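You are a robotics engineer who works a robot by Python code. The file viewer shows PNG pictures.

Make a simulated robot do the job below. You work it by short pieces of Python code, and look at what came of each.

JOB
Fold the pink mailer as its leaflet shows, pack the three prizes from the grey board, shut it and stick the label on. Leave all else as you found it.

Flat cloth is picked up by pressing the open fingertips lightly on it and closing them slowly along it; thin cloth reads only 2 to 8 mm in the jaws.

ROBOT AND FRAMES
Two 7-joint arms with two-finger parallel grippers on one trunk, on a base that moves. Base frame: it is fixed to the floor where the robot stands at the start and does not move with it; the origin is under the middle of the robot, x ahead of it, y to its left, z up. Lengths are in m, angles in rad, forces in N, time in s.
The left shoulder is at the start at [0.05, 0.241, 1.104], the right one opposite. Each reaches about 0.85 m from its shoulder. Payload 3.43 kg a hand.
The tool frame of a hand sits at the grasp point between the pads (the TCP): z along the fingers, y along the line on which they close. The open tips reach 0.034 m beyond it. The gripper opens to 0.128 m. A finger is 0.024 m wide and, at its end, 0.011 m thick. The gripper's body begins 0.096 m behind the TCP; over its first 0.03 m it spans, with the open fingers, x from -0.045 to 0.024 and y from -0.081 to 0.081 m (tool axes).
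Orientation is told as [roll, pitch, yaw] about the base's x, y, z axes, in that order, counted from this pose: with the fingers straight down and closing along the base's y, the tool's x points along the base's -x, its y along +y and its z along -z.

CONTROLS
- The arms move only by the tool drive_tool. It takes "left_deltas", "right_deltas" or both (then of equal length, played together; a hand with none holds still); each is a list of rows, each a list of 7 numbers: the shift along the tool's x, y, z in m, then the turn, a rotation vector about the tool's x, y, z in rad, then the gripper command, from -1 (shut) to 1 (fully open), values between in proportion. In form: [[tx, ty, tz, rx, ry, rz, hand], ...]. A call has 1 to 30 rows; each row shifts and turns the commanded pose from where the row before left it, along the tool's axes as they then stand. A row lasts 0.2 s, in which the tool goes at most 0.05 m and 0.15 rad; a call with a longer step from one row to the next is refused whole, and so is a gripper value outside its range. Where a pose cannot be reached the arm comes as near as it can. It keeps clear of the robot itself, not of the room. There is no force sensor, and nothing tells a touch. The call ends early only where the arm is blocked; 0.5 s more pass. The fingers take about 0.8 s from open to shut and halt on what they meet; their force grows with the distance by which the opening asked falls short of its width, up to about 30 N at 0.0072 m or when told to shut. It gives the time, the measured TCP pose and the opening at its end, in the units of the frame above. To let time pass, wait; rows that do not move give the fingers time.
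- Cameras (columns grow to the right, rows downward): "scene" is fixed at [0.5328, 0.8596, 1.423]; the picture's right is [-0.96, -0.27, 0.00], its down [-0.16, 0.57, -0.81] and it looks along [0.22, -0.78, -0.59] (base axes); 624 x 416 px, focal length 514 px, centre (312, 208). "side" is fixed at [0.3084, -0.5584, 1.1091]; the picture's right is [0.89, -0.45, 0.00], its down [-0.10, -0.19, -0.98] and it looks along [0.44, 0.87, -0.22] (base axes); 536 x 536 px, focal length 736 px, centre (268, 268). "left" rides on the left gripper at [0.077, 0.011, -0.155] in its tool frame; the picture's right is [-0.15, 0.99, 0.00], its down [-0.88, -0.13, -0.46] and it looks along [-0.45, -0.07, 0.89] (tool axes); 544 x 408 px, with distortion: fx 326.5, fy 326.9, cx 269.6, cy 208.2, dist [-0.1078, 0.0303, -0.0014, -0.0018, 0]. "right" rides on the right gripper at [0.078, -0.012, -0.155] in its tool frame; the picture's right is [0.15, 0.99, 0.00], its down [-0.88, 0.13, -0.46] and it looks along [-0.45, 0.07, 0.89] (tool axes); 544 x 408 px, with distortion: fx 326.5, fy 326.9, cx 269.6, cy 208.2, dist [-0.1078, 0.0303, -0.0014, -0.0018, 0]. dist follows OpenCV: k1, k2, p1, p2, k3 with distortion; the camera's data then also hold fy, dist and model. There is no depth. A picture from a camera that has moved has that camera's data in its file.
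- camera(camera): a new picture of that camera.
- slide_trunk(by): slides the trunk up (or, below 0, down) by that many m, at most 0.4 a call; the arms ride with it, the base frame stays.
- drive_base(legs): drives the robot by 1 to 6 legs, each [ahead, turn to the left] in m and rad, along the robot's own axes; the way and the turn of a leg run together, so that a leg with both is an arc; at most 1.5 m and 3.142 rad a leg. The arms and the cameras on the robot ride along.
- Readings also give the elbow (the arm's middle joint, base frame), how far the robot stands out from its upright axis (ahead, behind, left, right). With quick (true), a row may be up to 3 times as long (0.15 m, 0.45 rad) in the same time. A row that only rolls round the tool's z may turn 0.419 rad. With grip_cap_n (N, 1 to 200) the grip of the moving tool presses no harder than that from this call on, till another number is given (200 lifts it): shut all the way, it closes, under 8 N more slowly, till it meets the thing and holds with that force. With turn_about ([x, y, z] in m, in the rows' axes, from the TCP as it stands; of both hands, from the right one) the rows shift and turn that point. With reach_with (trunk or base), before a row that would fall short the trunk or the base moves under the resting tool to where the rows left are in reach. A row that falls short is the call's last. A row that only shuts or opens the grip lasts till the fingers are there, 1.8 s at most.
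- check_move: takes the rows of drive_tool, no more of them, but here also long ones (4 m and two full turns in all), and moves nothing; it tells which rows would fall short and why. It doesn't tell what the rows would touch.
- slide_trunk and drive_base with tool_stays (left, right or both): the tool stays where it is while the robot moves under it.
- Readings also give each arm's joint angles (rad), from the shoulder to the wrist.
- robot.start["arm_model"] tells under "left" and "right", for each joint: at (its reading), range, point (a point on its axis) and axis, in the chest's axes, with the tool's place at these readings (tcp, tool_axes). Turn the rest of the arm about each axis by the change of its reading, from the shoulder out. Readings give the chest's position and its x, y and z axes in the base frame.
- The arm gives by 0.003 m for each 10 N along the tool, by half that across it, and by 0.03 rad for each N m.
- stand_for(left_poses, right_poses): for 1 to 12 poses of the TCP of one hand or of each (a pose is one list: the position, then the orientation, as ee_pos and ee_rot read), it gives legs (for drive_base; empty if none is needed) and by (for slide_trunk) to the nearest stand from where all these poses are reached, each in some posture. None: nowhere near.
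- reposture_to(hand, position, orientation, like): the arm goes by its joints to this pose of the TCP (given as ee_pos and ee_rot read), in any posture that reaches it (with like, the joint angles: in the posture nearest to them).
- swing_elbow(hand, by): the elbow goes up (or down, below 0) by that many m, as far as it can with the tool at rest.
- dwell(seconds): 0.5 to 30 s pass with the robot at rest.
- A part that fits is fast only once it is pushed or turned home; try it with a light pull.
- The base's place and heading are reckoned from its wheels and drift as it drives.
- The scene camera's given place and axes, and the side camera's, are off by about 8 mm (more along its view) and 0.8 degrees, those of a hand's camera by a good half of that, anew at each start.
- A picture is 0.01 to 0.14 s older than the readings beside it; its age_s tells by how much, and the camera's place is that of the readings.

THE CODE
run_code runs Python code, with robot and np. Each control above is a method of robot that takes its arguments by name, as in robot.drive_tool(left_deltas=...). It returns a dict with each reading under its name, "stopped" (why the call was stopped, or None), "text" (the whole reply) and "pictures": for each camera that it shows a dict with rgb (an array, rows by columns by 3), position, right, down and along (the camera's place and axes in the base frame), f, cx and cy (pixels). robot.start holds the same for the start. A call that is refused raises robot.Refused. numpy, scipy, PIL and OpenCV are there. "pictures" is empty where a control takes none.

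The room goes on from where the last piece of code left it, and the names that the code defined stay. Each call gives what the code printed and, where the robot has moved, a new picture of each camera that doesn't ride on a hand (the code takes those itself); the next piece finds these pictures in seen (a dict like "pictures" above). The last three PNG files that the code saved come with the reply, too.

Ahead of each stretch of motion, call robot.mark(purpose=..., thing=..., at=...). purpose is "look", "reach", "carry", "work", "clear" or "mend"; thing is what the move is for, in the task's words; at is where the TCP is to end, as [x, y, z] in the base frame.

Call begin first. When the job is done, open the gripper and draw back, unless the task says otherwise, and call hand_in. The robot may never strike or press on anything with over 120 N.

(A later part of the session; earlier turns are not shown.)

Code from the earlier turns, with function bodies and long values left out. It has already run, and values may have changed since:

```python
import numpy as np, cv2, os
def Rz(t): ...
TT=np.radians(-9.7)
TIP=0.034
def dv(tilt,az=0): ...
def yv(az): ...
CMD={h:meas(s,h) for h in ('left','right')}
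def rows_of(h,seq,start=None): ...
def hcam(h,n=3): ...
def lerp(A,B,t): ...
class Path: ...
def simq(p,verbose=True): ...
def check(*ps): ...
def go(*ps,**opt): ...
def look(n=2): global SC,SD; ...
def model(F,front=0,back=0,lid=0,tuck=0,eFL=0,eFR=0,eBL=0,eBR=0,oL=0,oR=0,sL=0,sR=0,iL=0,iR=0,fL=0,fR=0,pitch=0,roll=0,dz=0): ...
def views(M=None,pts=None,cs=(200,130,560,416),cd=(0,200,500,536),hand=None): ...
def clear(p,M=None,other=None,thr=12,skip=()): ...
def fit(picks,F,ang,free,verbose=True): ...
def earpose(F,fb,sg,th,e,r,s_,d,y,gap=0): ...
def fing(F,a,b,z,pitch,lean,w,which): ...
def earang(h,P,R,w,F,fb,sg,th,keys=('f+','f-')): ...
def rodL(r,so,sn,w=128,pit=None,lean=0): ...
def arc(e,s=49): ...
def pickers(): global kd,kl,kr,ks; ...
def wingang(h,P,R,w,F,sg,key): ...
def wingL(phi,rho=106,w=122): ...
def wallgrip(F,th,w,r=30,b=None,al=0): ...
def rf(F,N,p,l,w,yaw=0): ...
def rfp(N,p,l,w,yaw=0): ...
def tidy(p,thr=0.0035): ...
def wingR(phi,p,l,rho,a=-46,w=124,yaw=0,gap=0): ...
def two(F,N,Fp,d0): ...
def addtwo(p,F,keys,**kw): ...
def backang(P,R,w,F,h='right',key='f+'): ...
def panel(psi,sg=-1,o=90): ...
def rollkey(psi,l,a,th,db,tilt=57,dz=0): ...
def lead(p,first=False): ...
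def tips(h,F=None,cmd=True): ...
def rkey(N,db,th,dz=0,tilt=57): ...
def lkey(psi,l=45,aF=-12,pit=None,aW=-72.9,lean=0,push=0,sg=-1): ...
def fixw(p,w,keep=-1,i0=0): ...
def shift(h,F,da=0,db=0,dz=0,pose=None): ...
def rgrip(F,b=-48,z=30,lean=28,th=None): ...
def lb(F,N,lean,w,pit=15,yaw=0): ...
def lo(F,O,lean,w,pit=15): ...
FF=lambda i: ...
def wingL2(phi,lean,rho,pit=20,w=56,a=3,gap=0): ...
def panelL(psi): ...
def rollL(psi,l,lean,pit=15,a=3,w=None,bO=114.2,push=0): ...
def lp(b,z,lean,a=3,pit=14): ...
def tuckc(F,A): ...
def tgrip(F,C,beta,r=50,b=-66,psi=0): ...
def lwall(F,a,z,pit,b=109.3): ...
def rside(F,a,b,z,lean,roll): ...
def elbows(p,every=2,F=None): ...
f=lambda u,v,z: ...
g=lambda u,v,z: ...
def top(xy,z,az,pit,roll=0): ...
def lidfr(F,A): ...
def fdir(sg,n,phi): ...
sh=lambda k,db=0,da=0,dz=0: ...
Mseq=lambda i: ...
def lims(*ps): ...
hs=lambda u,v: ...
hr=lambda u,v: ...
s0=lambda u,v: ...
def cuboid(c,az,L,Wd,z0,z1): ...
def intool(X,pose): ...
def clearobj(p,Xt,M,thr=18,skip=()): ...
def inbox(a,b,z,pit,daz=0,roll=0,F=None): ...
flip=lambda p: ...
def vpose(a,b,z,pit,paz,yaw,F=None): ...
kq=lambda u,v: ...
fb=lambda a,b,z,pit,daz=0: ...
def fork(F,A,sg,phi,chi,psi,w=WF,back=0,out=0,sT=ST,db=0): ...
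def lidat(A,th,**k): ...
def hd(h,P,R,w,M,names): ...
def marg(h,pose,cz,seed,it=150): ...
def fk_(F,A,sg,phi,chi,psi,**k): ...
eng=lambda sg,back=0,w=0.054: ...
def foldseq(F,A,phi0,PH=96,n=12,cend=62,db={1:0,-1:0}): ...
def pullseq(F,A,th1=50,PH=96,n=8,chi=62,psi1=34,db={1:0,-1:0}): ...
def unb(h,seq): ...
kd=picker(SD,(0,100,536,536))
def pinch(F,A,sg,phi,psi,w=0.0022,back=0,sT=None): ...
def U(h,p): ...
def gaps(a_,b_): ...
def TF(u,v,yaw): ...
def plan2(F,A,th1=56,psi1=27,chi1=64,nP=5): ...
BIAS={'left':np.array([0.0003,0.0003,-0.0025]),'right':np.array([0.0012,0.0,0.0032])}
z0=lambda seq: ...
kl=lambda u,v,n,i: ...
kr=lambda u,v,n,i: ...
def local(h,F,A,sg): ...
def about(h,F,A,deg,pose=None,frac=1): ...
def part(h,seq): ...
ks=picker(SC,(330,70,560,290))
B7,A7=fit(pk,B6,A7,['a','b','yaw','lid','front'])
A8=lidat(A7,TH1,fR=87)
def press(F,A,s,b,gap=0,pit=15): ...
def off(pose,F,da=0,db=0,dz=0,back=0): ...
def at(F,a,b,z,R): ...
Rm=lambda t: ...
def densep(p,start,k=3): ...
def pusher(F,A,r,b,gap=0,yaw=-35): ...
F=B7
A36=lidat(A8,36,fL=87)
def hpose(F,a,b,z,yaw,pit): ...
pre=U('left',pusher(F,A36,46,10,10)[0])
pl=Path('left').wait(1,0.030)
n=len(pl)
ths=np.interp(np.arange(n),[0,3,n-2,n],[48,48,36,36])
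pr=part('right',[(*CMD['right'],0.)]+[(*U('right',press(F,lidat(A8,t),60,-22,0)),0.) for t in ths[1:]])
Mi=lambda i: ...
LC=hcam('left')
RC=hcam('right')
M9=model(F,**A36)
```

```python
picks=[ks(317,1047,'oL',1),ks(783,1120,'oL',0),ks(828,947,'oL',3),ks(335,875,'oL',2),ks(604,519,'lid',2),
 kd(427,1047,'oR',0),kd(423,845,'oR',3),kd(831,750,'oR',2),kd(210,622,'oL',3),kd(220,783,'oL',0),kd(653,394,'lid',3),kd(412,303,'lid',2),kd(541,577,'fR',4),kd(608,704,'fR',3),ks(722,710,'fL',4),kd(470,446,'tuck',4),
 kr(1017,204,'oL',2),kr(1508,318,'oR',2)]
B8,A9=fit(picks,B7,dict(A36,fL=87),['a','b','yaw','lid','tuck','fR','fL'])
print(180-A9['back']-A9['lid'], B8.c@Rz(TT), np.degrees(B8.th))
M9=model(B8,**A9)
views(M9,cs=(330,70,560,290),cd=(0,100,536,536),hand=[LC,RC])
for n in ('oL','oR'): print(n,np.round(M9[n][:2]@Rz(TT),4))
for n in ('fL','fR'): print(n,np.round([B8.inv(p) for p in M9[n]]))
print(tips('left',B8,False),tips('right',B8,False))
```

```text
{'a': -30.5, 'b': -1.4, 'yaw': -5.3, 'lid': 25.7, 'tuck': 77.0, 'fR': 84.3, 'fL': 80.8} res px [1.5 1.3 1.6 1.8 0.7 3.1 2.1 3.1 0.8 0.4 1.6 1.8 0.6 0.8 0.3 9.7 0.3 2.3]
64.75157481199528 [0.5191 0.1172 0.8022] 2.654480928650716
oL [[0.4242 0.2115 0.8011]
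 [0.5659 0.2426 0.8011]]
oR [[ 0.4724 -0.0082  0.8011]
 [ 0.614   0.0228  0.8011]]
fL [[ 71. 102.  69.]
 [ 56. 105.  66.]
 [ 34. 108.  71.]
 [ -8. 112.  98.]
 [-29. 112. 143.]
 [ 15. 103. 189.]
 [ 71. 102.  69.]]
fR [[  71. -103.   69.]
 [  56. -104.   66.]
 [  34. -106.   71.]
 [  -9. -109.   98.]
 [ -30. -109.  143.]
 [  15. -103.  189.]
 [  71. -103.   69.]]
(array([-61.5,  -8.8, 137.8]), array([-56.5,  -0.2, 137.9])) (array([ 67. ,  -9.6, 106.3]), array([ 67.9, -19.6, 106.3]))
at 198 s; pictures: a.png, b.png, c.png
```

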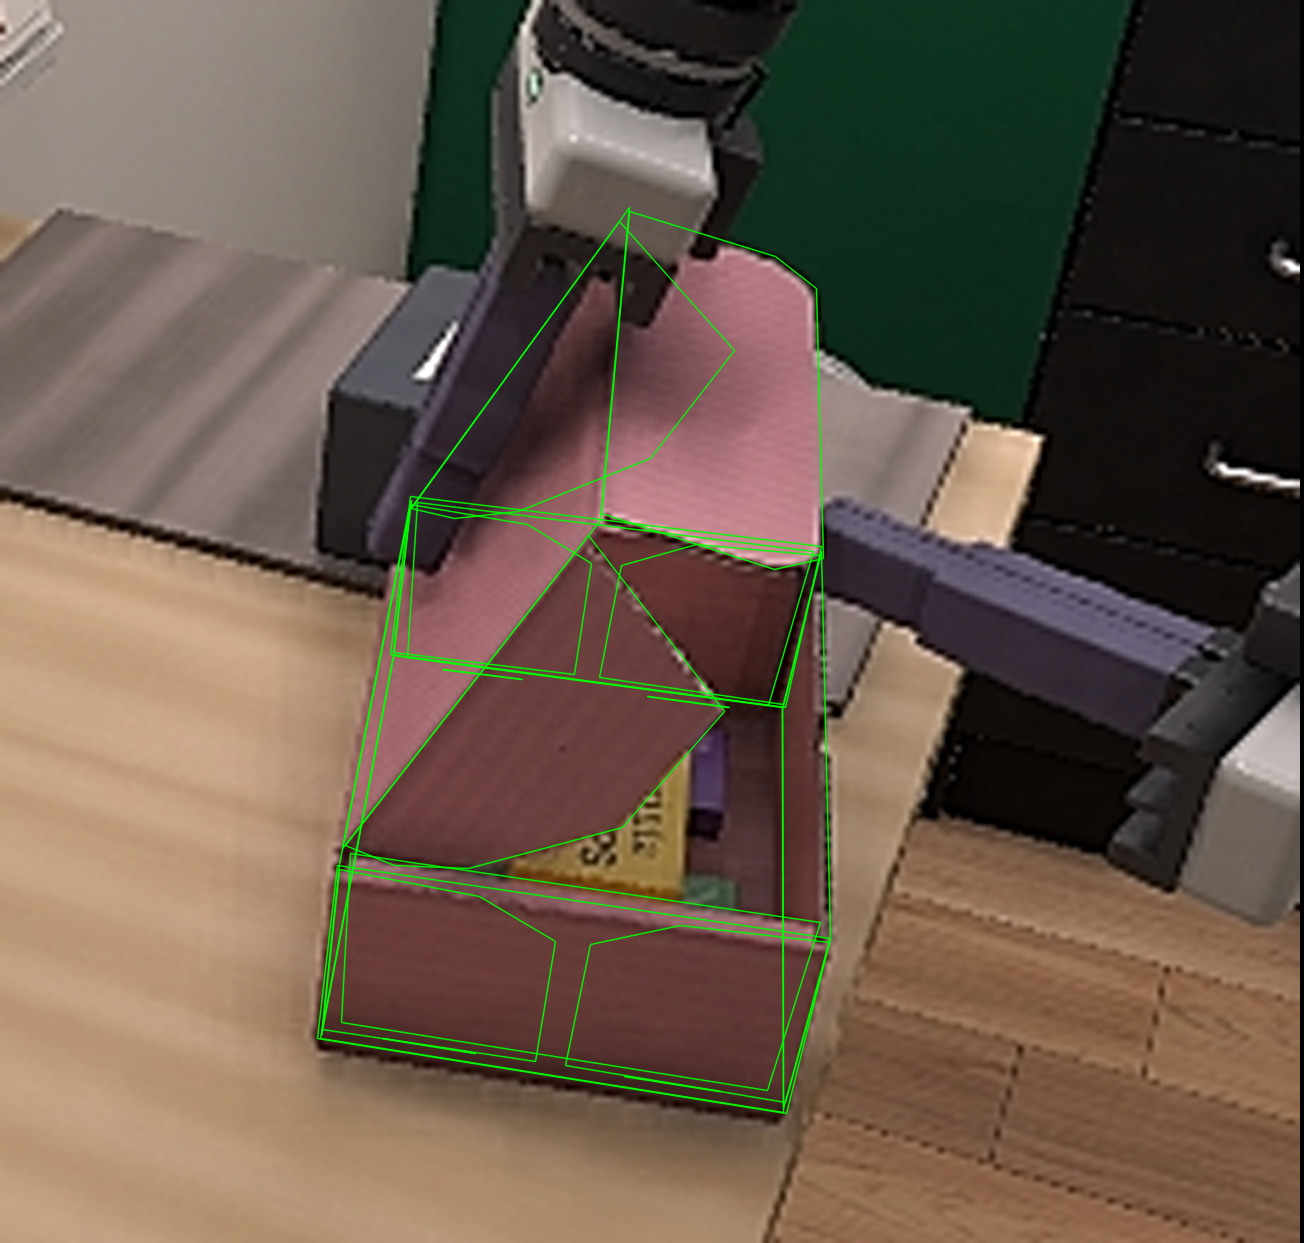

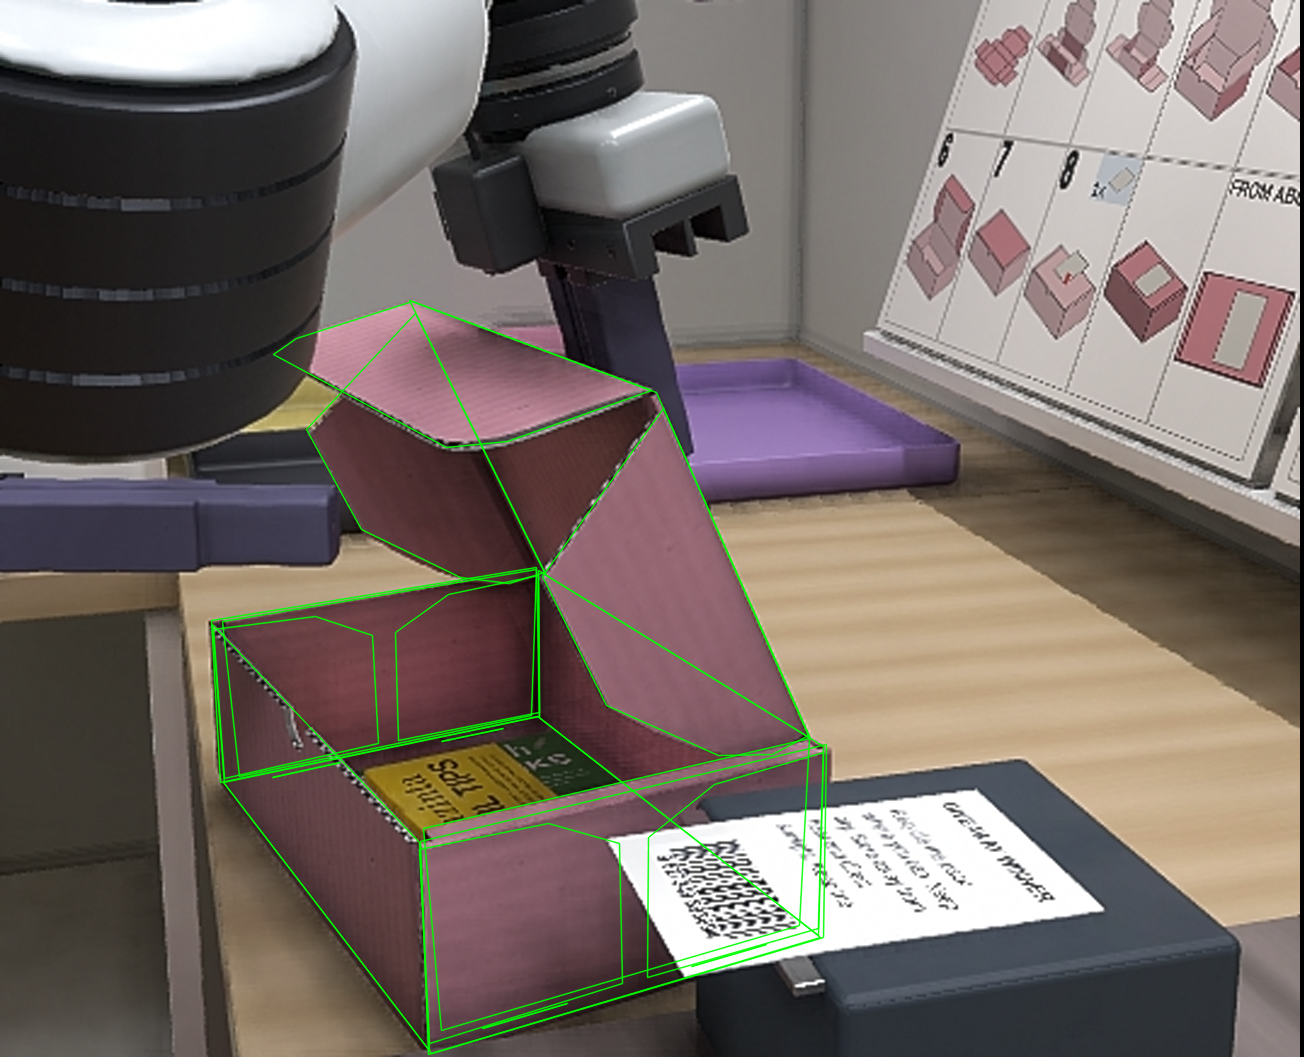

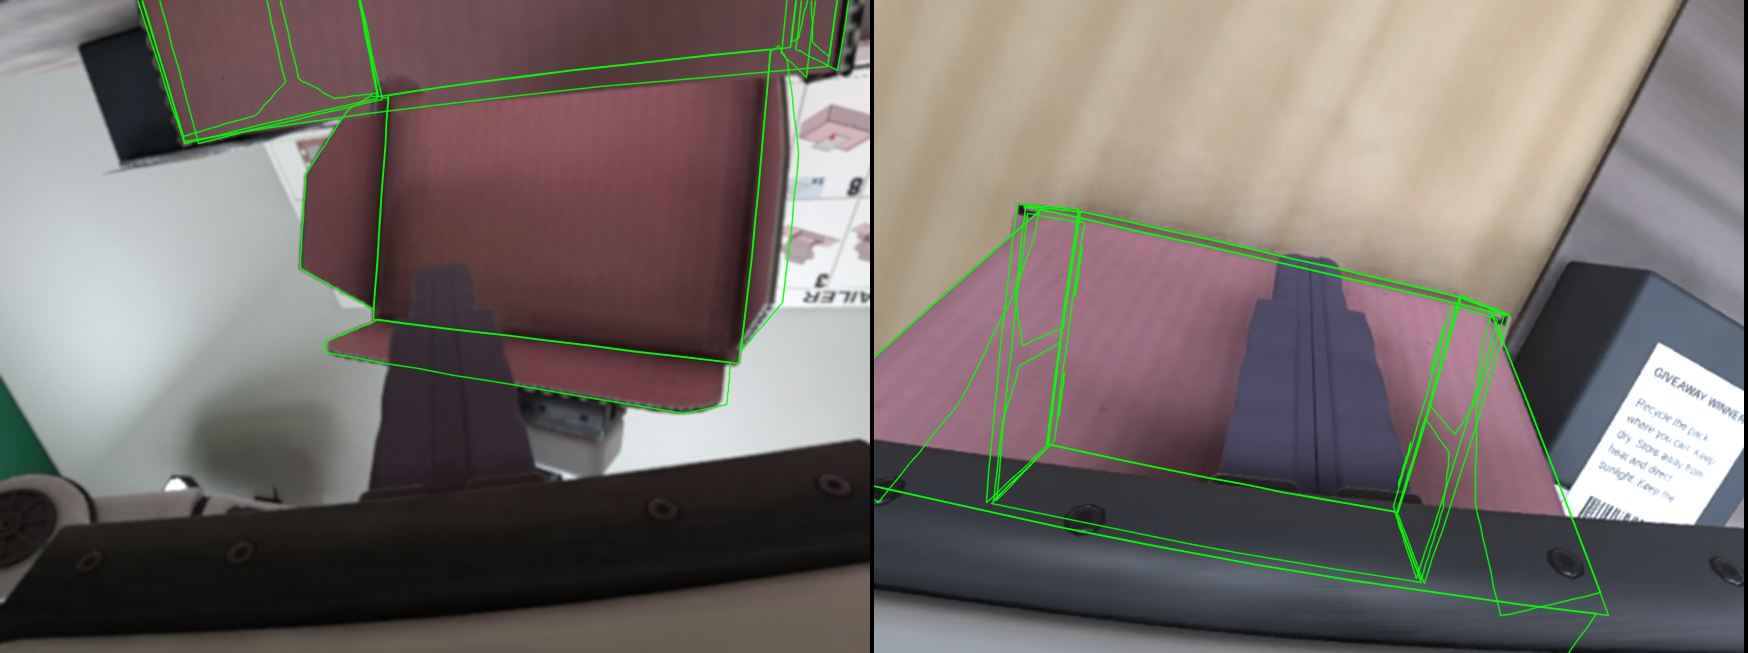

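```python
def simlid(par,st,fr,fl,T,dt=4e-4,rec=0.2):
    "planar model, many parameter sets at once; fr(t), fl(t): contact corners (m) in a fixed frame"
    mu,mt,k,W,mc,tau,keep=[par[n] for n in ('mu','mt','k','W','mc','tau','keep')]
    x,th,ta,j0=[st[n].copy() for n in ('x','th','ta','j0')]; vx=0*x; wt=0*x; wa=0*x
    sr=np.full_like(x,np.nan); sl=sr.copy(); xs=x.copy(); ths=th.copy(); out=[]; K=2500.
    for i in range(int(T/dt)+1):
        t=i*dt; Hx=0.072+x; Hz=0.0679; sx,sz=-np.cos(th),np.sin(th); nx,nz=-np.sin(th),-np.cos(th)
        Fx=0*x; Fz=0*x; Ml=0*x; Mt=0*x; tip=0*x
        pr_=fr(t); dx,dz=pr_[0]-Hx,pr_[1]-Hz; s=dx*sx+dz*sz; pen=dx*nx+dz*nz+0.0011
        N=np.where((pen>0)&(s<0.1395),K*pen,0); sr=np.where((N>0)&~np.isnan(sr),sr,s); f=np.clip(K*(s-sr),-mu*N,mu*N); sr=s-f/K
        fx,fz=N*nx+f*sx,N*nz+f*sz; Fx+=fx; Fz+=fz; Ml+=dx*fz-dz*fx; tip+=(pr_[0]-x+0.072)*fz-pr_[1]*fx; N1=N; r=0*x; N2=0*x
        Cx,Cz=Hx+0.1395*sx,Hz+0.1395*sz; e=np.pi-th+ta; tx,tz=np.cos(e),np.sin(e)
        pl_=fl(t) if fl else None
        if pl_ is not None:
            dx,dz=pl_[0]-Cx,pl_[1]-Cz; r=dx*tx+dz*tz; pen=-dx*tz+dz*tx+0.0011
            N=np.where((pen>0)&(pen<0.01)&(r>0)&(r<0.066),K*pen,0); sl=np.where((N>0)&~np.isnan(sl),sl,r); f=np.clip(K*(r-sl),-mu*N,mu*N); sl=r-f/K
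            fx,fz=-N*tz+f*tx,N*tx+f*tz; Fx+=fx; Fz+=fz; Ml+=(pl_[0]-Hx)*fz-(pl_[1]-Hz)*fx; Mt+=dx*fz-dz*fx; N2=N; tip+=(pl_[0]-x+0.072)*fz-pl_[1]*fx
        j=np.radians(90.5)-th; j0=np.maximum(j0,np.where(keep,0.5*j,j-0.8))
        wedge=0.73*k*np.interp(th,np.radians([40,55,62,70]),[0.0,0.08,0.25,0.4])
        Mf=mc*0.9*k; ff=np.clip(30*(th-ths),-Mf,Mf); ths=th-ff/30
        wt=(-Ml+k*(j-j0)+wedge-ff-0.03*np.cos(th))/(k*tau); wa=(Mt-k*(ta-np.radians(77)))/(k*tau)
        Nt=np.maximum(W-Fz,0); ft=np.clip(K*(x-xs),-mt*Nt,mt*Nt); xs=x-ft/K
        vx+=dt*(Fx-ft-3*vx)/(W/9.81); x=x+dt*vx; th=th+dt*wt; ta=ta+dt*wa
        if i%int(round(rec/dt))==0: out.append((t,x*1000,np.degrees(th),np.degrees(ta),s*1000,r*1000,N1,N2,(Cx+0.064*tx-x)*1000,(Cz+0.064*tz)*1000,tip-0.072*W))
    return out,dict(x=x,th=th,ta=ta,j0=j0)
def lidpt(th,s,gap=0): t=np.radians(th); return np.array([72-s*np.cos(t)+(1.1+gap)*np.sin(t),67.9+s*np.sin(t)+(1.1+gap)*np.cos(t)])/1000
def tuckpt(th,ta,r,gap=0):
    t=np.radians(th); e=np.pi-t+np.radians(ta); return np.array([72-139.5*np.cos(t)+r*np.cos(e)+(1.1+gap)*np.sin(e),67.9+139.5*np.sin(t)+r*np.sin(e)-(1.1+gap)*np.cos(e)])/1000
def track(ts,ps): ps=np.array(ps); return lambda t:(np.interp(t,ts,ps[:,0]),np.interp(t,ts,ps[:,1]))
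rg_=np.random.default_rng(1); n_=4000
par=dict(mu=rg_.uniform(.1,.9,n_),mt=rg_.uniform(.15,.6,n_),k=rg_.uniform(.12,.7,n_),W=rg_.uniform(1.2,4,n_),mc=rg_.uniform(.05,.6,n_),tau=rg_.uniform(.3,.9,n_),keep=rg_.random(n_)<.5)
st=dict(x=np.zeros(n_),th=np.full(n_,np.radians(48)),ta=np.full(n_,np.radians(77)),j0=np.where(par['keep'],np.radians(21),0.))
import time; t0=time.time()
o,st1=simlid(par,st,track([0,.6,1.3,1.55,1.8,2.05,2.3],[lidpt(48,60,2.5),lidpt(48,60,.5),lidpt(48,60,.5)]+[lidpt(t,60,0) for t in (45,42,39,36)]),None,3.2,dt=1e-3)
x_,th_=o[-1][1],o[-1][2]; ok=(th_>59)&(th_<70)
print(time.time()-t0,ok.sum(),(x_<-10).mean())
for n in par: print(n,np.round(np.percentile(par[n][ok].astype(float),[5,25,50,75,95]),2))
print(np.percentile(x_[ok],[5,50,95]))
```

```text
1.815431833267212 61 0.33175
mu [0.11 0.17 0.3  0.5  0.64]
mt [0.16 0.19 0.24 0.32 0.44]
k [0.25 0.37 0.47 0.56 0.65]
W [1.39 1.62 2.17 2.97 3.66]
mc [0.12 0.18 0.34 0.5  0.57]
tau [0.35 0.52 0.65 0.78 0.87]
keep [0. 0. 0. 0. 1.]
[-35.1809 -31.0484 -27.1057]
at 198 s; pictures: none, as the robot has not moved
```

```python
n_=90000
par=dict(mu=rg_.uniform(.1,.9,n_),mt=rg_.uniform(.15,.55,n_),k=rg_.uniform(.12,.7,n_),W=rg_.uniform(1.2,4,n_),mc=rg_.uniform(.05,.6,n_),tau=rg_.uniform(.3,.9,n_),keep=rg_.random(n_)<.3)
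st=dict(x=np.zeros(n_),th=np.full(n_,np.radians(48)),ta=np.full(n_,np.radians(77)),j0=np.where(par['keep'],np.radians(21),0.))
o,st1=simlid(par,st,track([0,.6,1.3,1.55,1.8,2.05,2.3],[lidpt(48,60,2.5),lidpt(48,60,.5),lidpt(48,60,.5)]+[lidpt(t,60,0) for t in (45,42,39,36)]),None,3.2,dt=1e-3)
ok=(o[-1][2]>61.5)&(o[-1][2]<68); print(ok.sum())
PAR={n:v[ok] for n,v in par.items()}; m=ok.sum()
for n in PAR: print(n,np.round(np.percentile(PAR[n].astype(float),[5,25,50,75,95]),2))
ST0=dict(x=np.zeros(m),th=np.full(m,np.radians(64.75)),ta=np.full(m,np.radians(77)),j0=st1['j0'][ok])
def report(o,every=1):
    print('   t | x | theta | tau | s | r | N1 | N2 | tip a | tip z | tipping  (5,50,95 %)')
    for row in o[::every]: print('%.1f'%row[0],*[('%.0f/%.0f/%.0f' if i<9 else '%.2f/%.2f/%.2f')%tuple(np.percentile(v,[5,50,95])) for i,v in enumerate(row[1:])],sep=' | ')
for s_ in (60,85,115):
    ts=[0,.8,1.4,1.8,2.8,3.8,4.8,5.8]
    fr_=track(ts,[lidpt(64.75,37,-.2),lidpt(64.75,37,-.2),lidpt(63,s_),lidpt(62,s_),lidpt(50,s_),lidpt(38,s_),lidpt(30,s_),lidpt(23,s_)])
    fl_=track(ts,[tuckpt(64.75,77,45,4),tuckpt(64,92,45),tuckpt(63,95,45),tuckpt(62,97,45),tuckpt(50,102,46),tuckpt(38,107,47),tuckpt(30,110,48),tuckpt(23,110,46)])
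    o,_=simlid(PAR,ST0,fr_,fl_,6.4,dt=1e-3); print('s',s_); report(o,3)
```

```text
920
mu [0.11 0.19 0.28 0.41 0.64]
mt [0.16 0.2  0.26 0.34 0.47]
k [0.21 0.36 0.48 0.59 0.68]
W [1.32 1.79 2.44 3.16 3.84]
mc [0.08 0.18 0.33 0.49 0.58]
tau [0.36 0.51 0.65 0.78 0.88]
keep [0. 0. 0. 0. 1.]
s 60
   t | x | theta | tau | s | r | N1 | N2 | tip a | tip z | tipping  (5,50,95 %)
0.0 | -0/-0/-0 | 65/65/65 | 77/77/77 | 37/37/37 | 45/45/45 | 0/0/0 | 0/0/0 | -50/-50/-50 | 180/180/180 | -0.26/-0.16/-0.08
0.6 | -1/-0/0 | 65/66/67 | 85/87/89 | 37/37/37 | 47/48/50 | 0/1/2 | 2/4/6 | -47/-45/-43 | 171/172/173 | -0.71/-0.48/-0.25
1.2 | -2/-1/-0 | 64/65/66 | 93/95/96 | 52/52/52 | 47/49/51 | 1/2/4 | 2/4/5 | -45/-42/-40 | 162/164/165 | -0.51/-0.25/-0.12
1.8 | -3/-2/0 | 63/65/66 | 95/98/99 | 59/59/60 | 47/50/52 | 1/3/5 | 2/4/6 | -46/-41/-39 | 157/159/160 | -0.56/-0.30/-0.14
2.4 | -6/-2/0 | 55/57/62 | 98/102/106 | 57/59/60 | 47/50/59 | 2/4/8 | 2/4/6 | -54/-49/-40 | 138/141/147 | -0.75/-0.51/-0.34
3.0 | -9/-1/1 | 48/50/58 | 100/103/106 | 54/59/60 | 47/51/65 | 1/4/9 | 2/5/7 | -61/-56/-41 | 120/123/135 | -0.84/-0.57/-0.33
3.6 | -17/-1/2 | 40/43/53 | 100/106/109 | 48/59/61 | 47/51/62 | 1/4/10 | 0/5/7 | -65/-59/-47 | 102/105/126 | -0.92/-0.59/-0.25
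4.2 | -27/-1/4 | 34/37/58 | 88/107/110 | 41/59/63 | 47/52/61 | 1/4/10 | 0/5/7 | -68/-61/-48 | 87/91/155 | -0.97/-0.60/-0.24
4.8 | -36/-0/5 | 29/32/63 | 82/108/111 | 35/60/64 | 47/52/59 | 1/4/10 | 0/5/7 | -69/-61/-49 | 75/79/172 | -0.94/-0.59/-0.24
5.4 | -43/-0/5 | 25/28/69 | 79/108/111 | 29/60/65 | 47/52/58 | 1/5/11 | 0/5/7 | -70/-62/-42 | 66/70/187 | -1.05/-0.65/-0.25
6.0 | -48/-0/5 | 23/25/73 | 78/108/111 | 25/60/65 | 47/51/57 | 1/5/12 | 0/5/7 | -70/-62/-34 | 60/64/195 | -1.07/-0.66/-0.25
s 85
   t | x | theta | tau | s | r | N1 | N2 | tip a | tip z | tipping  (5,50,95 %)
0.0 | -0/-0/-0 | 65/65/65 | 77/77/77 | 37/37/37 | 45/45/45 | 0/0/0 | 0/0/0 | -50/-50/-50 | 180/180/180 | -0.26/-0.16/-0.08
0.6 | -1/-0/0 | 65/66/67 | 85/87/89 | 37/37/37 | 47/48/50 | 0/1/2 | 2/4/6 | -47/-45/-43 | 171/172/173 | -0.71/-0.48/-0.25
1.2 | -3/-1/-0 | 64/65/66 | 93/95/96 | 68/68/69 | 47/49/50 | 1/3/5 | 2/4/5 | -45/-42/-40 | 162/163/164 | -0.47/-0.22/-0.09
1.8 | -4/-2/0 | 62/64/65 | 95/98/100 | 83/84/85 | 46/49/50 | 1/3/5 | 2/4/6 | -46/-42/-39 | 156/158/159 | -0.52/-0.24/-0.10
2.4 | -4/-2/1 | 55/57/58 | 98/101/104 | 83/84/85 | 46/49/51 | 2/3/6 | 2/5/6 | -54/-50/-47 | 138/140/141 | -0.70/-0.49/-0.33
3.0 | -3/-2/2 | 47/49/50 | 100/103/106 | 83/84/86 | 47/49/51 | 2/3/7 | 2/5/7 | -61/-56/-54 | 120/122/124 | -0.73/-0.53/-0.35
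3.6 | -3/-1/3 | 40/42/43 | 101/106/108 | 83/84/87 | 46/50/52 | 1/3/7 | 2/5/7 | -66/-60/-57 | 101/104/106 | -0.75/-0.53/-0.33
4.2 | -2/-1/6 | 34/36/37 | 100/107/110 | 83/84/90 | 46/50/52 | 1/4/7 | 2/5/7 | -70/-62/-59 | 86/89/92 | -0.72/-0.52/-0.30
4.8 | -2/-0/8 | 28/31/32 | 98/108/111 | 83/85/92 | 46/50/53 | 1/3/7 | 2/5/7 | -72/-62/-59 | 74/77/80 | -0.70/-0.49/-0.27
5.4 | -2/0/9 | 24/27/28 | 97/108/111 | 83/85/93 | 45/50/53 | 3/5/8 | 2/5/7 | -74/-63/-59 | 64/68/71 | -0.75/-0.54/-0.31
6.0 | -2/0/10 | 22/24/26 | 96/108/111 | 83/85/94 | 44/49/52 | 3/5/9 | 2/5/7 | -75/-63/-59 | 57/62/65 | -0.74/-0.52/-0.28
s 115
   t | x | theta | tau | s | r | N1 | N2 | tip a | tip z | tipping  (5,50,95 %)
0.0 | -0/-0/-0 | 65/65/65 | 77/77/77 | 37/37/37 | 45/45/45 | 0/0/0 | 0/0/0 | -50/-50/-50 | 180/180/180 | -0.26/-0.16/-0.08
0.6 | -1/-0/0 | 65/66/67 | 85/87/89 | 37/37/37 | 47/48/50 | 0/1/2 | 2/4/6 | -47/-45/-43 | 171/172/173 | -0.71/-0.48/-0.25
1.2 | -4/-2/-0 | 64/65/66 | 93/95/97 | 87/88/89 | 46/48/49 | 2/3/5 | 2/4/5 | -46/-42/-39 | 161/163/164 | -0.42/-0.18/-0.05
1.8 | -6/-2/0 | 62/64/65 | 95/98/101 | 113/114/115 | 46/48/48 | 1/4/5 | 2/4/6 | -47/-43/-39 | 156/157/158 | -0.53/-0.19/-0.04
2.4 | -5/-2/1 | 55/56/58 | 97/101/104 | 112/113/115 | 46/48/49 | 1/4/6 | 2/5/6 | -56/-51/-47 | 137/139/140 | -0.65/-0.48/-0.31
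3.0 | -4/-2/4 | 47/49/50 | 98/103/106 | 112/114/117 | 46/48/49 | 1/3/5 | 2/5/7 | -64/-57/-53 | 119/121/122 | -0.67/-0.49/-0.31
3.6 | -3/-1/7 | 39/41/42 | 97/106/108 | 112/114/120 | 46/49/50 | 1/3/5 | 2/5/7 | -70/-60/-57 | 101/102/104 | -0.63/-0.45/-0.25
4.2 | -2/-0/10 | 33/36/36 | 95/107/109 | 113/114/123 | 46/49/50 | 1/3/5 | 2/5/7 | -75/-62/-60 | 86/88/90 | -0.60/-0.42/-0.21
4.8 | -1/1/12 | 28/30/31 | 93/107/108 | 115/116/126 | 46/49/50 | 1/3/5 | 2/4/7 | -78/-64/-62 | 74/76/78 | -0.58/-0.37/-0.18
5.4 | -0/1/13 | 24/26/27 | 92/106/108 | 115/116/127 | 45/48/50 | 2/4/7 | 2/5/7 | -79/-64/-62 | 64/67/68 | -0.59/-0.35/-0.17
6.0 | -0/1/14 | 21/24/24 | 91/106/108 | 115/116/128 | 44/48/49 | 2/5/7 | 2/5/7 | -80/-64/-62 | 58/61/62 | -0.53/-0.31/-0.15
at 198 s; pictures: none, as the robot has not moved
```

```python
F=B8; A9['fL']=83; BIAS['left']=np.array([0.,0.,-0.002]); BIAS['right']=np.array([0.0005,-0.001,0.0027])
YW=-45
PL=lambda th,ta,r=45,gap=0,b=0:U('left',pusher(F,lidat(A9,th,tuck=ta),r,b,gap,YW)[0])
PRr=lambda th,s=85,gap=0,b=-6,pit=15:U('right',press(F,lidat(A9,th),s,b,gap,pit))
pl=Path('left')
pl.thru([hpose(F,-77,-3,160,-36,0),hpose(F,-79,-4,205,-42,0),hpose(F,-52,-7,216,-45,0),PL(64.75,77,45,6)],step=0.03,rot=0.1)
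n0=len(pl); pl.to(PL(64.75,84),n=1).to(PL(64.5,89),n=1).to(PL(64,93),n=1)
M9=model(F,**A9)
clear(part('left',pl.seq[:n0]),M9,None,thr=20); lims(pl); check(pl); elbows(pl,1,F); print(gaps(pl.seq,[(*CMD['right'],0.)]*len(pl)))
sched=[(63,95,45),(62,97,45),(50,102,46),(38,107,47),(30,110,48),(23,110,46)]
l2=part('left',[(*PL(*s),0.) for s in sched]); r2=part('right',[(*PRr(s[0]),0.) for s in sched])
elbows(part('left',pl.seq+l2.seq),1,F); elbows(r2,1,F); print(gaps(l2.seq,r2.seq))
for s,a,b in zip(sched,l2.seq,r2.seq): Mx=model(F,**lidat(A9,s[0],tuck=s[1])); print(s,hd('left',*a,Mx,['tuck','front','oL']),hd('right',*b,Mx,['lid','tuck']))
```

```text
left ('f+', 'tuck') [(2, 19), (3, 8)]
   left ('f+', 'otherhand') [(3, 22)]
   left ('f-', 'tuck') [(3, 9)]
   left ('f-', 'otherhand') [(3, 28)]
left 7 max step 0.0287 rot 0.0966
left 7 rows; model: worst margin 0.00 err 0.0022 end q [ 1.45  0.96 -1.9   2.35 -0.64 -0.74  1.95]
every row is in reach
0 [-74.  -3. 159.] w 0 [ 1.68  0.64 -2.35  2.47 -0.64 -1.39  2.07] elbow [0.31 0.42 1.11] cam 0.97 e 0.000
1 [-78.  -4. 188.] w 0 [ 1.71  0.8  -2.26  2.51 -0.63 -1.17  2.03] elbow [0.28 0.45 1.12] cam 1.01 e 0.002
2 [-65.  -6. 211.] w 0 [ 1.75  0.91 -2.17  2.49 -0.58 -0.94  2.02] elbow [0.25 0.48 1.12] cam 1.04 e 0.000
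3 [-40.  -7. 205.] w 0 [ 1.67  0.94 -2.07  2.39 -0.61 -0.8   2.04] elbow [0.25 0.48 1.11] cam 1.04 e 0.000
4 [-37.  -7. 194.] w 0 [ 1.58  0.95 -2.01  2.36 -0.64 -0.78  2.01] elbow [0.25 0.48 1.09] cam 1.04 e 0.000
5 [-36.  -7. 190.] w 0 [ 1.51  0.96 -1.95  2.36 -0.64 -0.76  1.98] elbow [0.24 0.48 1.08] cam 1.04 e 0.000
6 [-36.  -7. 186.] w 0 [ 1.45  0.96 -1.9   2.35 -0.64 -0.74  1.95] elbow [0.24 0.49 1.07] cam 1.05 e 0.000
[75, 63, 44, 21, 24, 26, 29]
0 [-74.  -3. 159.] w 0 [ 1.68  0.64 -2.35  2.47 -0.64 -1.39  2.07] elbow [0.31 0.42 1.11] cam 0.97 e 0.000
1 [-78.  -4. 188.] w 0 [ 1.71  0.8  -2.26  2.51 -0.63 -1.17  2.03] elbow [0.28 0.45 1.12] cam 1.01 e 0.002
2 [-65.  -6. 211.] w 0 [ 1.75  0.91 -2.17  2.49 -0.58 -0.94  2.02] elbow [0.25 0.48 1.12] cam 1.04 e 0.000
3 [-40.  -7. 205.] w 0 [ 1.67  0.94 -2.07  2.39 -0.61 -0.8   2.04] elbow [0.25 0.48 1.11] cam 1.04 e 0.000
4 [-37.  -7. 194.] w 0 [ 1.58  0.95 -2.01  2.36 -0.64 -0.78  2.01] elbow [0.25 0.48 1.09] cam 1.04 e 0.000
5 [-36.  -7. 190.] w 0 [ 1.51  0.96 -1.95  2.36 -0.64 -0.76  1.98] elbow [0.24 0.48 1.08] cam 1.04 e 0.000
6 [-36.  -7. 186.] w 0 [ 1.45  0.96 -1.9   2.35 -0.64 -0.74  1.95] elbow [0.24 0.49 1.07] cam 1.05 e 0.000
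7 [-37.  -7. 183.] w 0 [ 1.4   0.97 -1.86  2.35 -0.64 -0.73  1.92] elbow [0.24 0.49 1.06] cam 1.05 e 0.000
8 [-38.  -7. 180.] w 0 [ 1.35  0.98 -1.82  2.35 -0.65 -0.71  1.9 ] elbow [0.23 0.49 1.05] cam 1.05 e 0.000
9 [-54.  -7. 153.] w 0 [ 1.22  0.98 -1.8   2.35 -0.76 -0.74  1.9 ] elbow [0.23 0.49 1.03] cam 1.05 e 0.000
10 [-63.  -7. 124.] w 0 [ 1.09  0.97 -1.78  2.31 -0.88 -0.74  1.92] elbow [0.22 0.49 1.01] cam 1.05 e 0.000
11 [-65.  -7. 104.] w 0 [ 1.01  0.96 -1.75  2.27 -0.96 -0.73  1.94] elbow [0.21 0.48 0.99] cam 1.05 e 0.000
12 [-67.  -7.  90.] w 0 [ 0.94  0.95 -1.72  2.24 -1.02 -0.72  1.96] elbow [0.21 0.48 0.98] cam 1.05 e 0.000
0 [ 46.  -5. 145.] w 0 [ 1.6   0.   -1.22  1.12 -1.94  1.76  0.99] elbow [ 0.36 -0.22  1.11] cam 0.34 e 0.000
1 [ 44.  -5. 144.] w 0 [ 1.63  0.02 -1.28  1.13 -1.87  1.72  1.01] elbow [ 0.36 -0.23  1.12] cam 0.34 e 0.000
2 [ 29.  -5. 134.] w 0 [ 1.64  0.06 -1.34  1.22 -1.82  1.7   1.08] elbow [ 0.36 -0.24  1.13] cam 0.32 e 0.000
3 [ 17.  -5. 122.] w 0 [ 1.65  0.09 -1.4   1.3  -1.78  1.66  1.14] elbow [ 0.36 -0.25  1.13] cam 0.31 e 0.000
4 [ 10.  -5. 112.] w 0 [ 1.66  0.11 -1.45  1.35 -1.75  1.62  1.18] elbow [ 0.36 -0.25  1.13] cam 0.31 e 0.000
5 [  5.  -5. 103.] w 0 [ 1.67  0.12 -1.49  1.38 -1.73  1.59  1.2 ] elbow [ 0.36 -0.26  1.13] cam 0.31 e 0.000
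[49, 49, 55, 55, 54, 52]
(63, 95, 45) {'tuck': 2, 'front': 76, 'oL': 75} {'lid': -1, 'tuck': 10}
(62, 97, 45) {'tuck': 2, 'front': 77, 'oL': 76} {'lid': -1, 'tuck': 11}
(50, 102, 46) {'tuck': 2, 'front': 68, 'oL': 67} {'lid': -1, 'tuck': 22}
(38, 107, 47) {'tuck': 2, 'front': 43, 'oL': 48} {'lid': -1, 'tuck': 31}
(30, 110, 48) {'tuck': 2, 'front': 23, 'oL': 41} {'lid': -1, 'tuck': 37}
(23, 110, 46) {'tuck': 1, 'front': 9, 'oL': 40} {'lid': -1, 'tuck': 41}
at 198 s; pictures: scene, side
```

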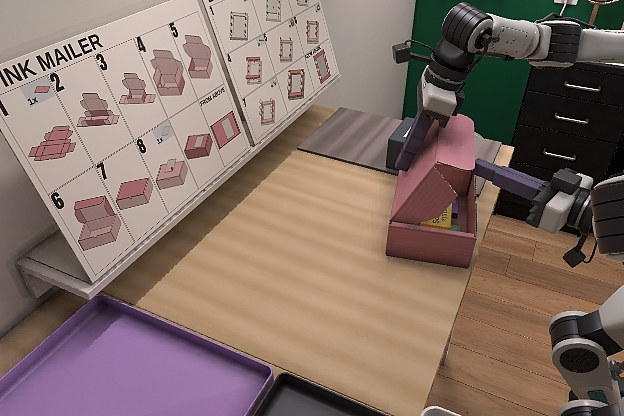

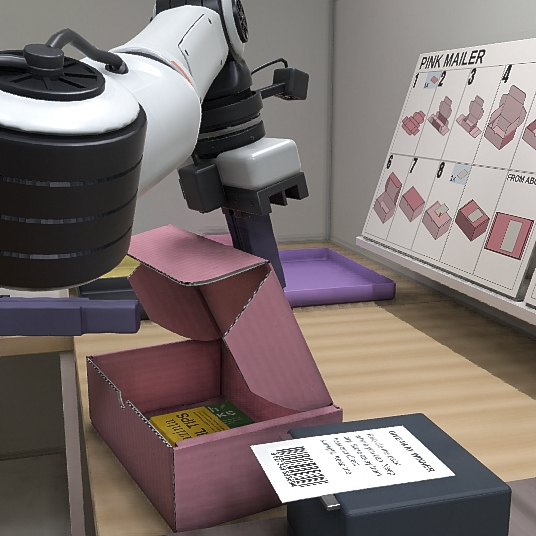

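```python
pl=Path('left')
pl.thru([hpose(F,-77,-5,158,-38,0),hpose(F,-79,-7,206,-46,0),hpose(F,-54,-7,217,-46,0),PL(64.75,77,45,6)],step=0.026,rot=0.12)
n0=len(pl); pl.to(PL(64.75,84),n=1).to(PL(64.5,89),n=1).to(PL(64,93),n=1)
clear(densep(part('left',pl.seq[:n0]),(*CMD['left'],0.)),M9,None,thr=17); lims(pl); simq(pl)
t=robot.check_move(left_deltas=rows_of('left',pl.seq))['text']; print(t)
if 'every row' in t:
    robot.mark(purpose='work',thing='pink mailer front tuck: bend it in',at=[float(x) for x in pl.seq[-1][0]])
    r=go(pl)
    look(); LC=hcam('left');RC=hcam('right')
    M9=model(F,**lidat(A9,64,tuck=93))
    views(M9,cs=(330,70,560,290),cd=(0,100,536,536),hand=[LC,RC]); print(tips('left',F,False),tips('right',F,False))
```

```text
left ('f+', 'tuck') [(12, 16), (13, 12), (14, 8)]
   left ('f+', 'otherhand') [(12, 33), (13, 28), (14, 22)]
   left ('f-', 'tuck') [(13, 13), (14, 9)]
   left ('f-', 'otherhand') [(13, 34), (14, 28)]
left 8 max step 0.0232 rot 0.1076
left 8 rows; model: worst margin 0.01 err 0.0000 end q [ 1.42  0.97 -1.86  2.35 -0.63 -0.72  1.92]
every row is in reach
left t 200.5 err mm [ 0.1 -0.2 -1.9] rot [ 0.008 -0.005 -0.001] open 0.0 q [ 1.68  0.9  -2.14  2.35 -0.7  -0.83  2.1 ]
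right t 200.5 err mm [ 0.1 -1.3  2.8] rot [-0.    -0.012 -0.004] open 0.0 q [ 1.51  0.01 -1.18  1.08 -2.03  1.7   0.84]
chest [-0.0008, -0.0, 1.094]
(array([-39.4, -10.8, 183.9]), array([-32.4,  -3.8, 184. ])) (array([ 66.8,  -9.9, 106.7]), array([ 67.7, -19.9, 106.7]))
at 200 s; pictures: scene, side, a.png, b.png, c.png
```

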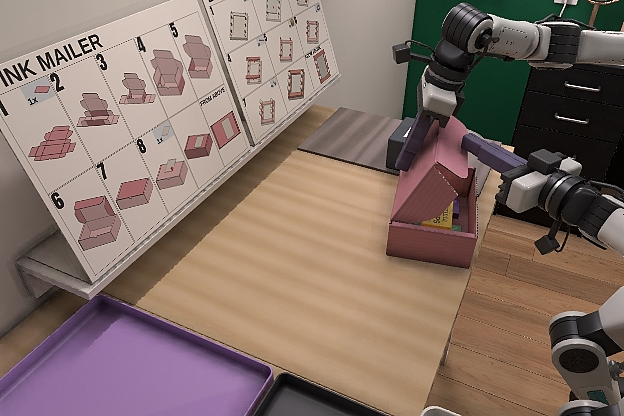

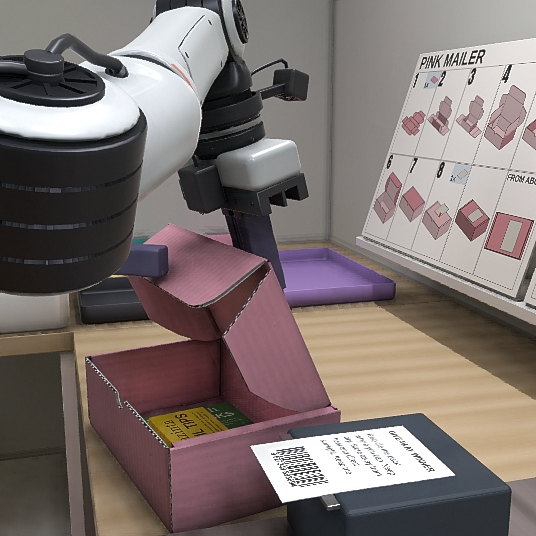

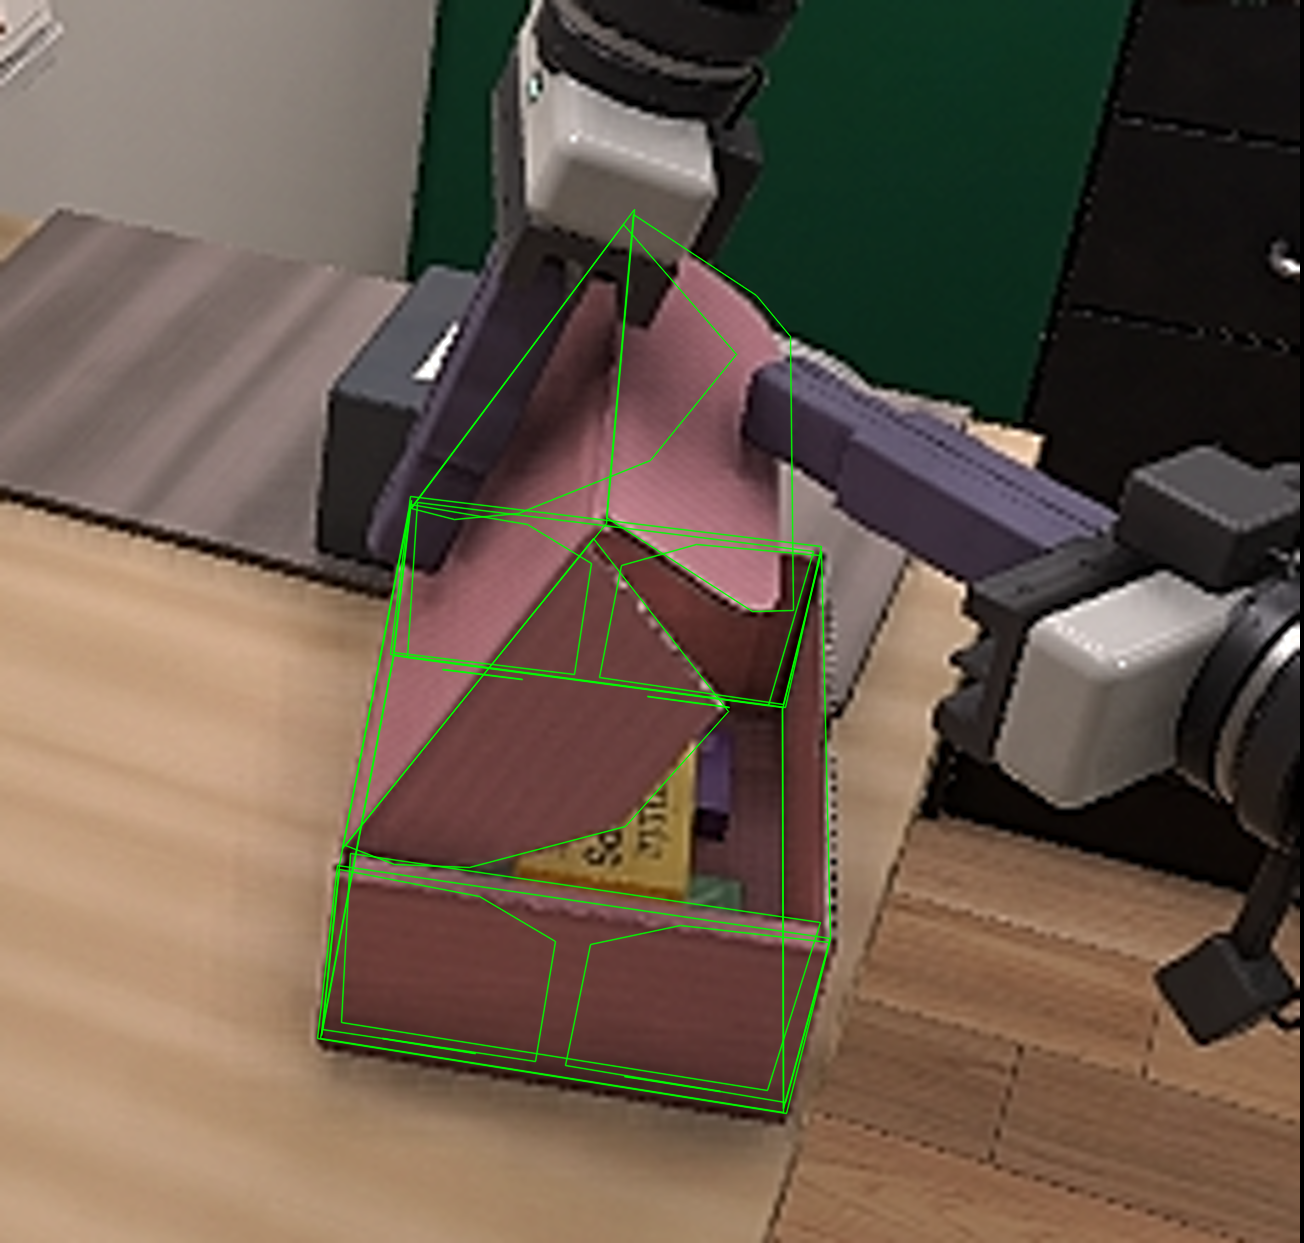

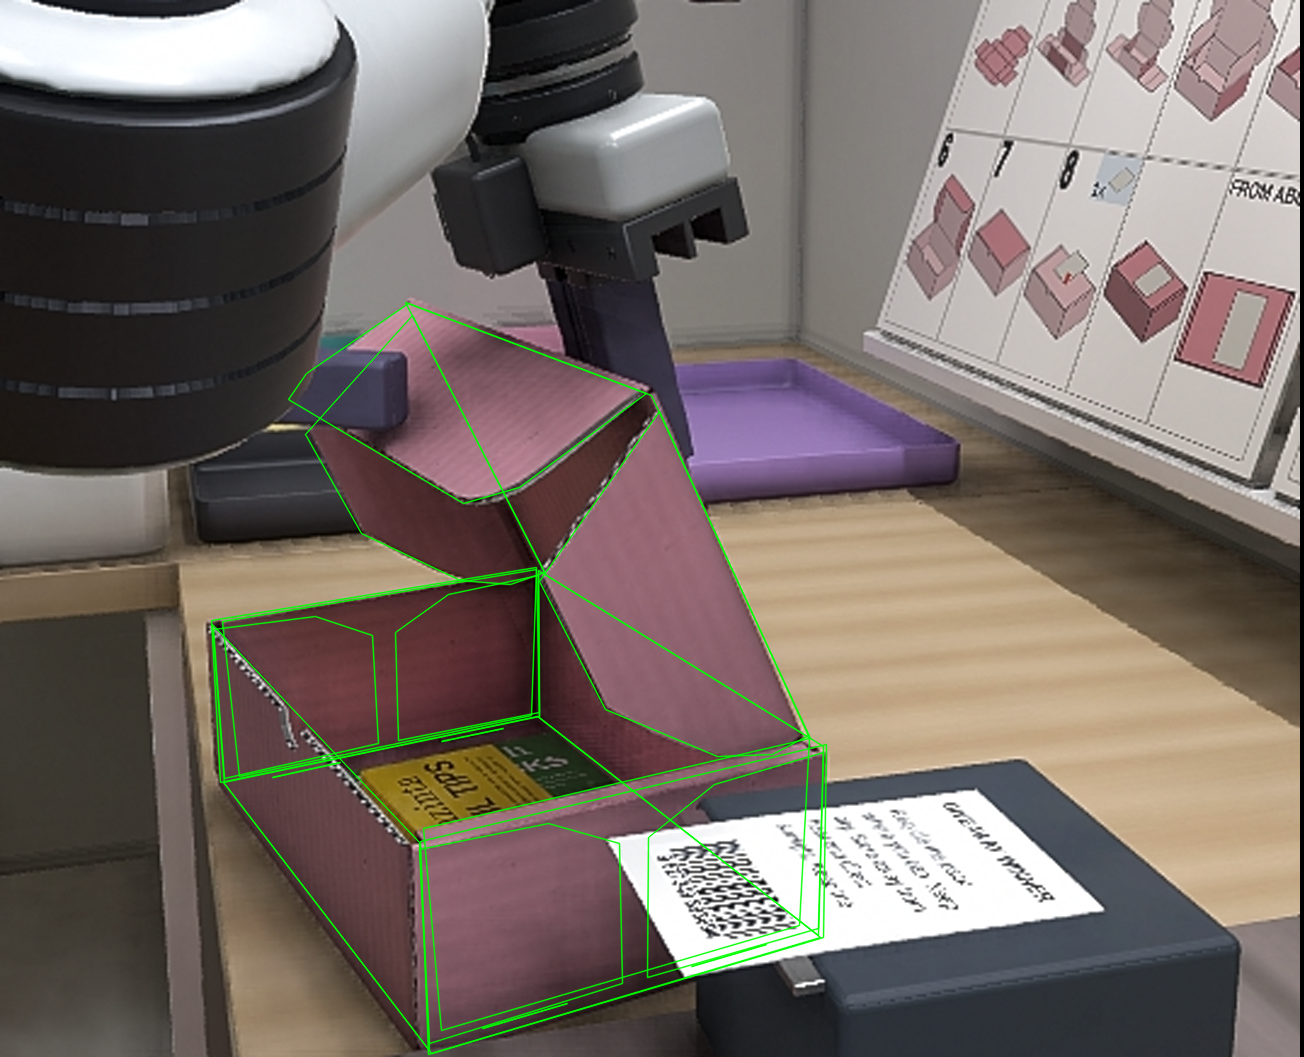

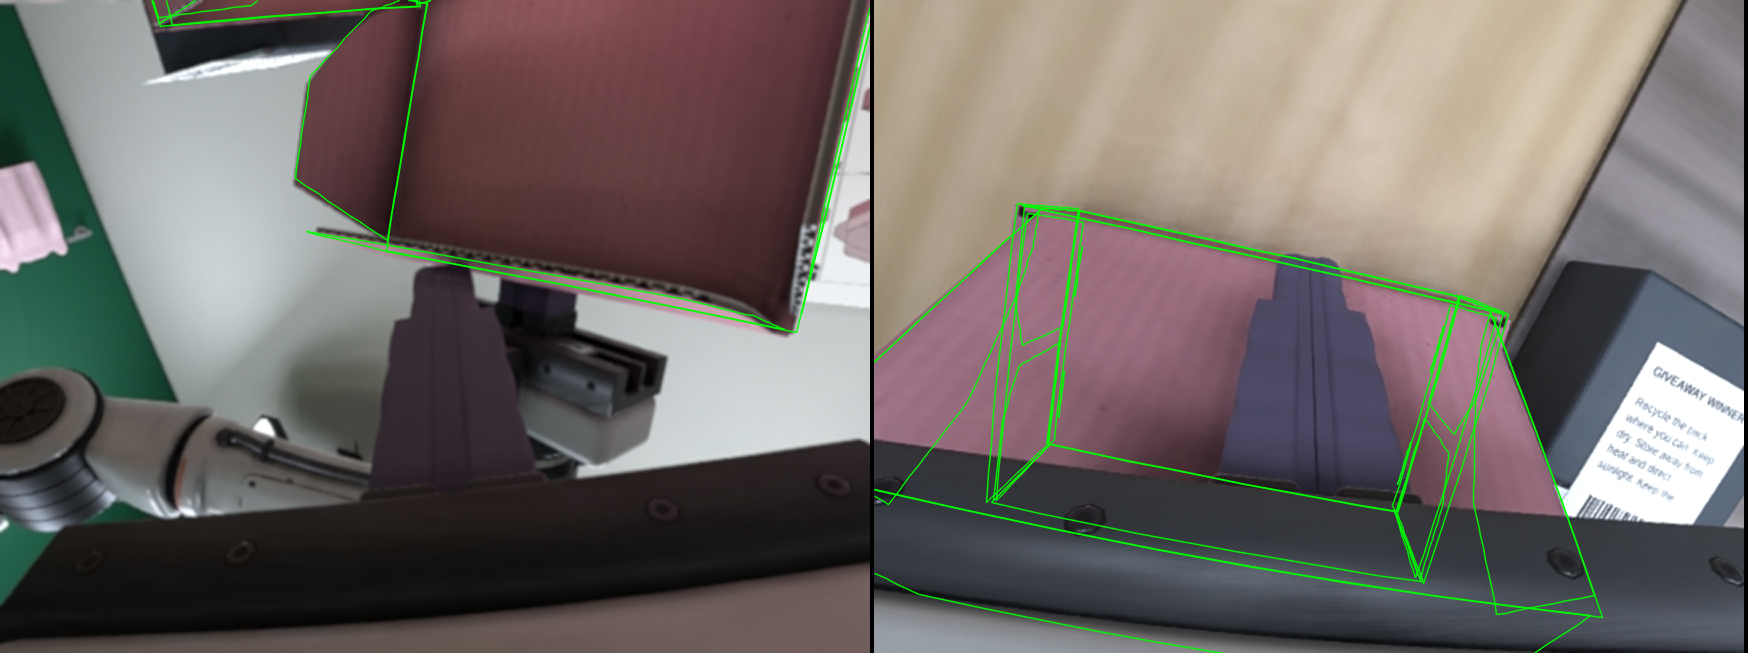

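```python
sched=[(64,94,45,55),(63.5,95,45,72),(62.5,96,45,85),(60.5,98,45,85),(58,99,45,85),(55.5,100,45,85),(53,101,45,85),(50,102,45,85)]
pl=part('left',[(*PL(t,k,r_),0.) for t,k,r_,s in sched])
r0=PRr(64.75,39,0,-14.6); cur=CMD['right']
pr=part('right',[(*PRr(t,s,-0.5,b),0.) for (t,k,r_,s),b in zip(sched,(-12,-9,-6,-6,-6,-6,-6,-6))])
for i in (0,1): Rm=lerp(cur,pr.seq[i],(i+1)/3)[1]; P_,R_,w_=pr.seq[i]; pr.seq[i]=(P_+TIP*R_[:,2]-TIP*Rm[:,2],Rm,w_)
lims(pl,pr); print(gaps(pl.seq,pr.seq))
t=robot.check_move(left_deltas=rows_of('left',pl.seq),right_deltas=rows_of('right',pr.seq))['text']; print(t)
if 'every row' in t:
    robot.mark(purpose='work',thing='pink mailer lid: close it with the tuck bent in',at=[float(x) for x in pr.seq[-1][0]])
    r=go(pl,pr)
    look(); LC=hcam('left');RC=hcam('right')
    M9=model(F,**lidat(A9,50,tuck=102,fL=87,fR=87))
    views(M9,cs=(330,70,560,290),cd=(0,100,536,536),hand=[LC,RC]); print(tips('left',F,False),tips('right',F,False))
```

```text
left 8 max step 0.0074 rot 0.0000
right 8 max step 0.0173 rot 0.0309
[40, 50, 49, 49, 51, 52, 52, 53]
every row is in reach
left t 202.5 err mm [ 0.1  0.9 -4.8] rot [ 0.006 -0.001 -0.002] open 0.0 q [ 1.53  0.88 -2.17  2.33 -0.84 -0.9   2.11]
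right t 202.5 err mm [ 1.2 -1.8  3.6] rot [ 0.001 -0.019  0.001] open 0.0 q [ 1.52  0.03 -1.17  1.25 -2.02  1.8   1.05]
chest [0.0009, 0.0007, 1.1039]
(array([-56.6,  -9.8, 148.6]), array([-49.6,  -2.7, 148.6])) (array([ 30.8,  -1.8, 137.5]), array([ 30.8, -11.8, 137.5]))
at 202 s; pictures: scene, side, a.png, b.png, c.png
```

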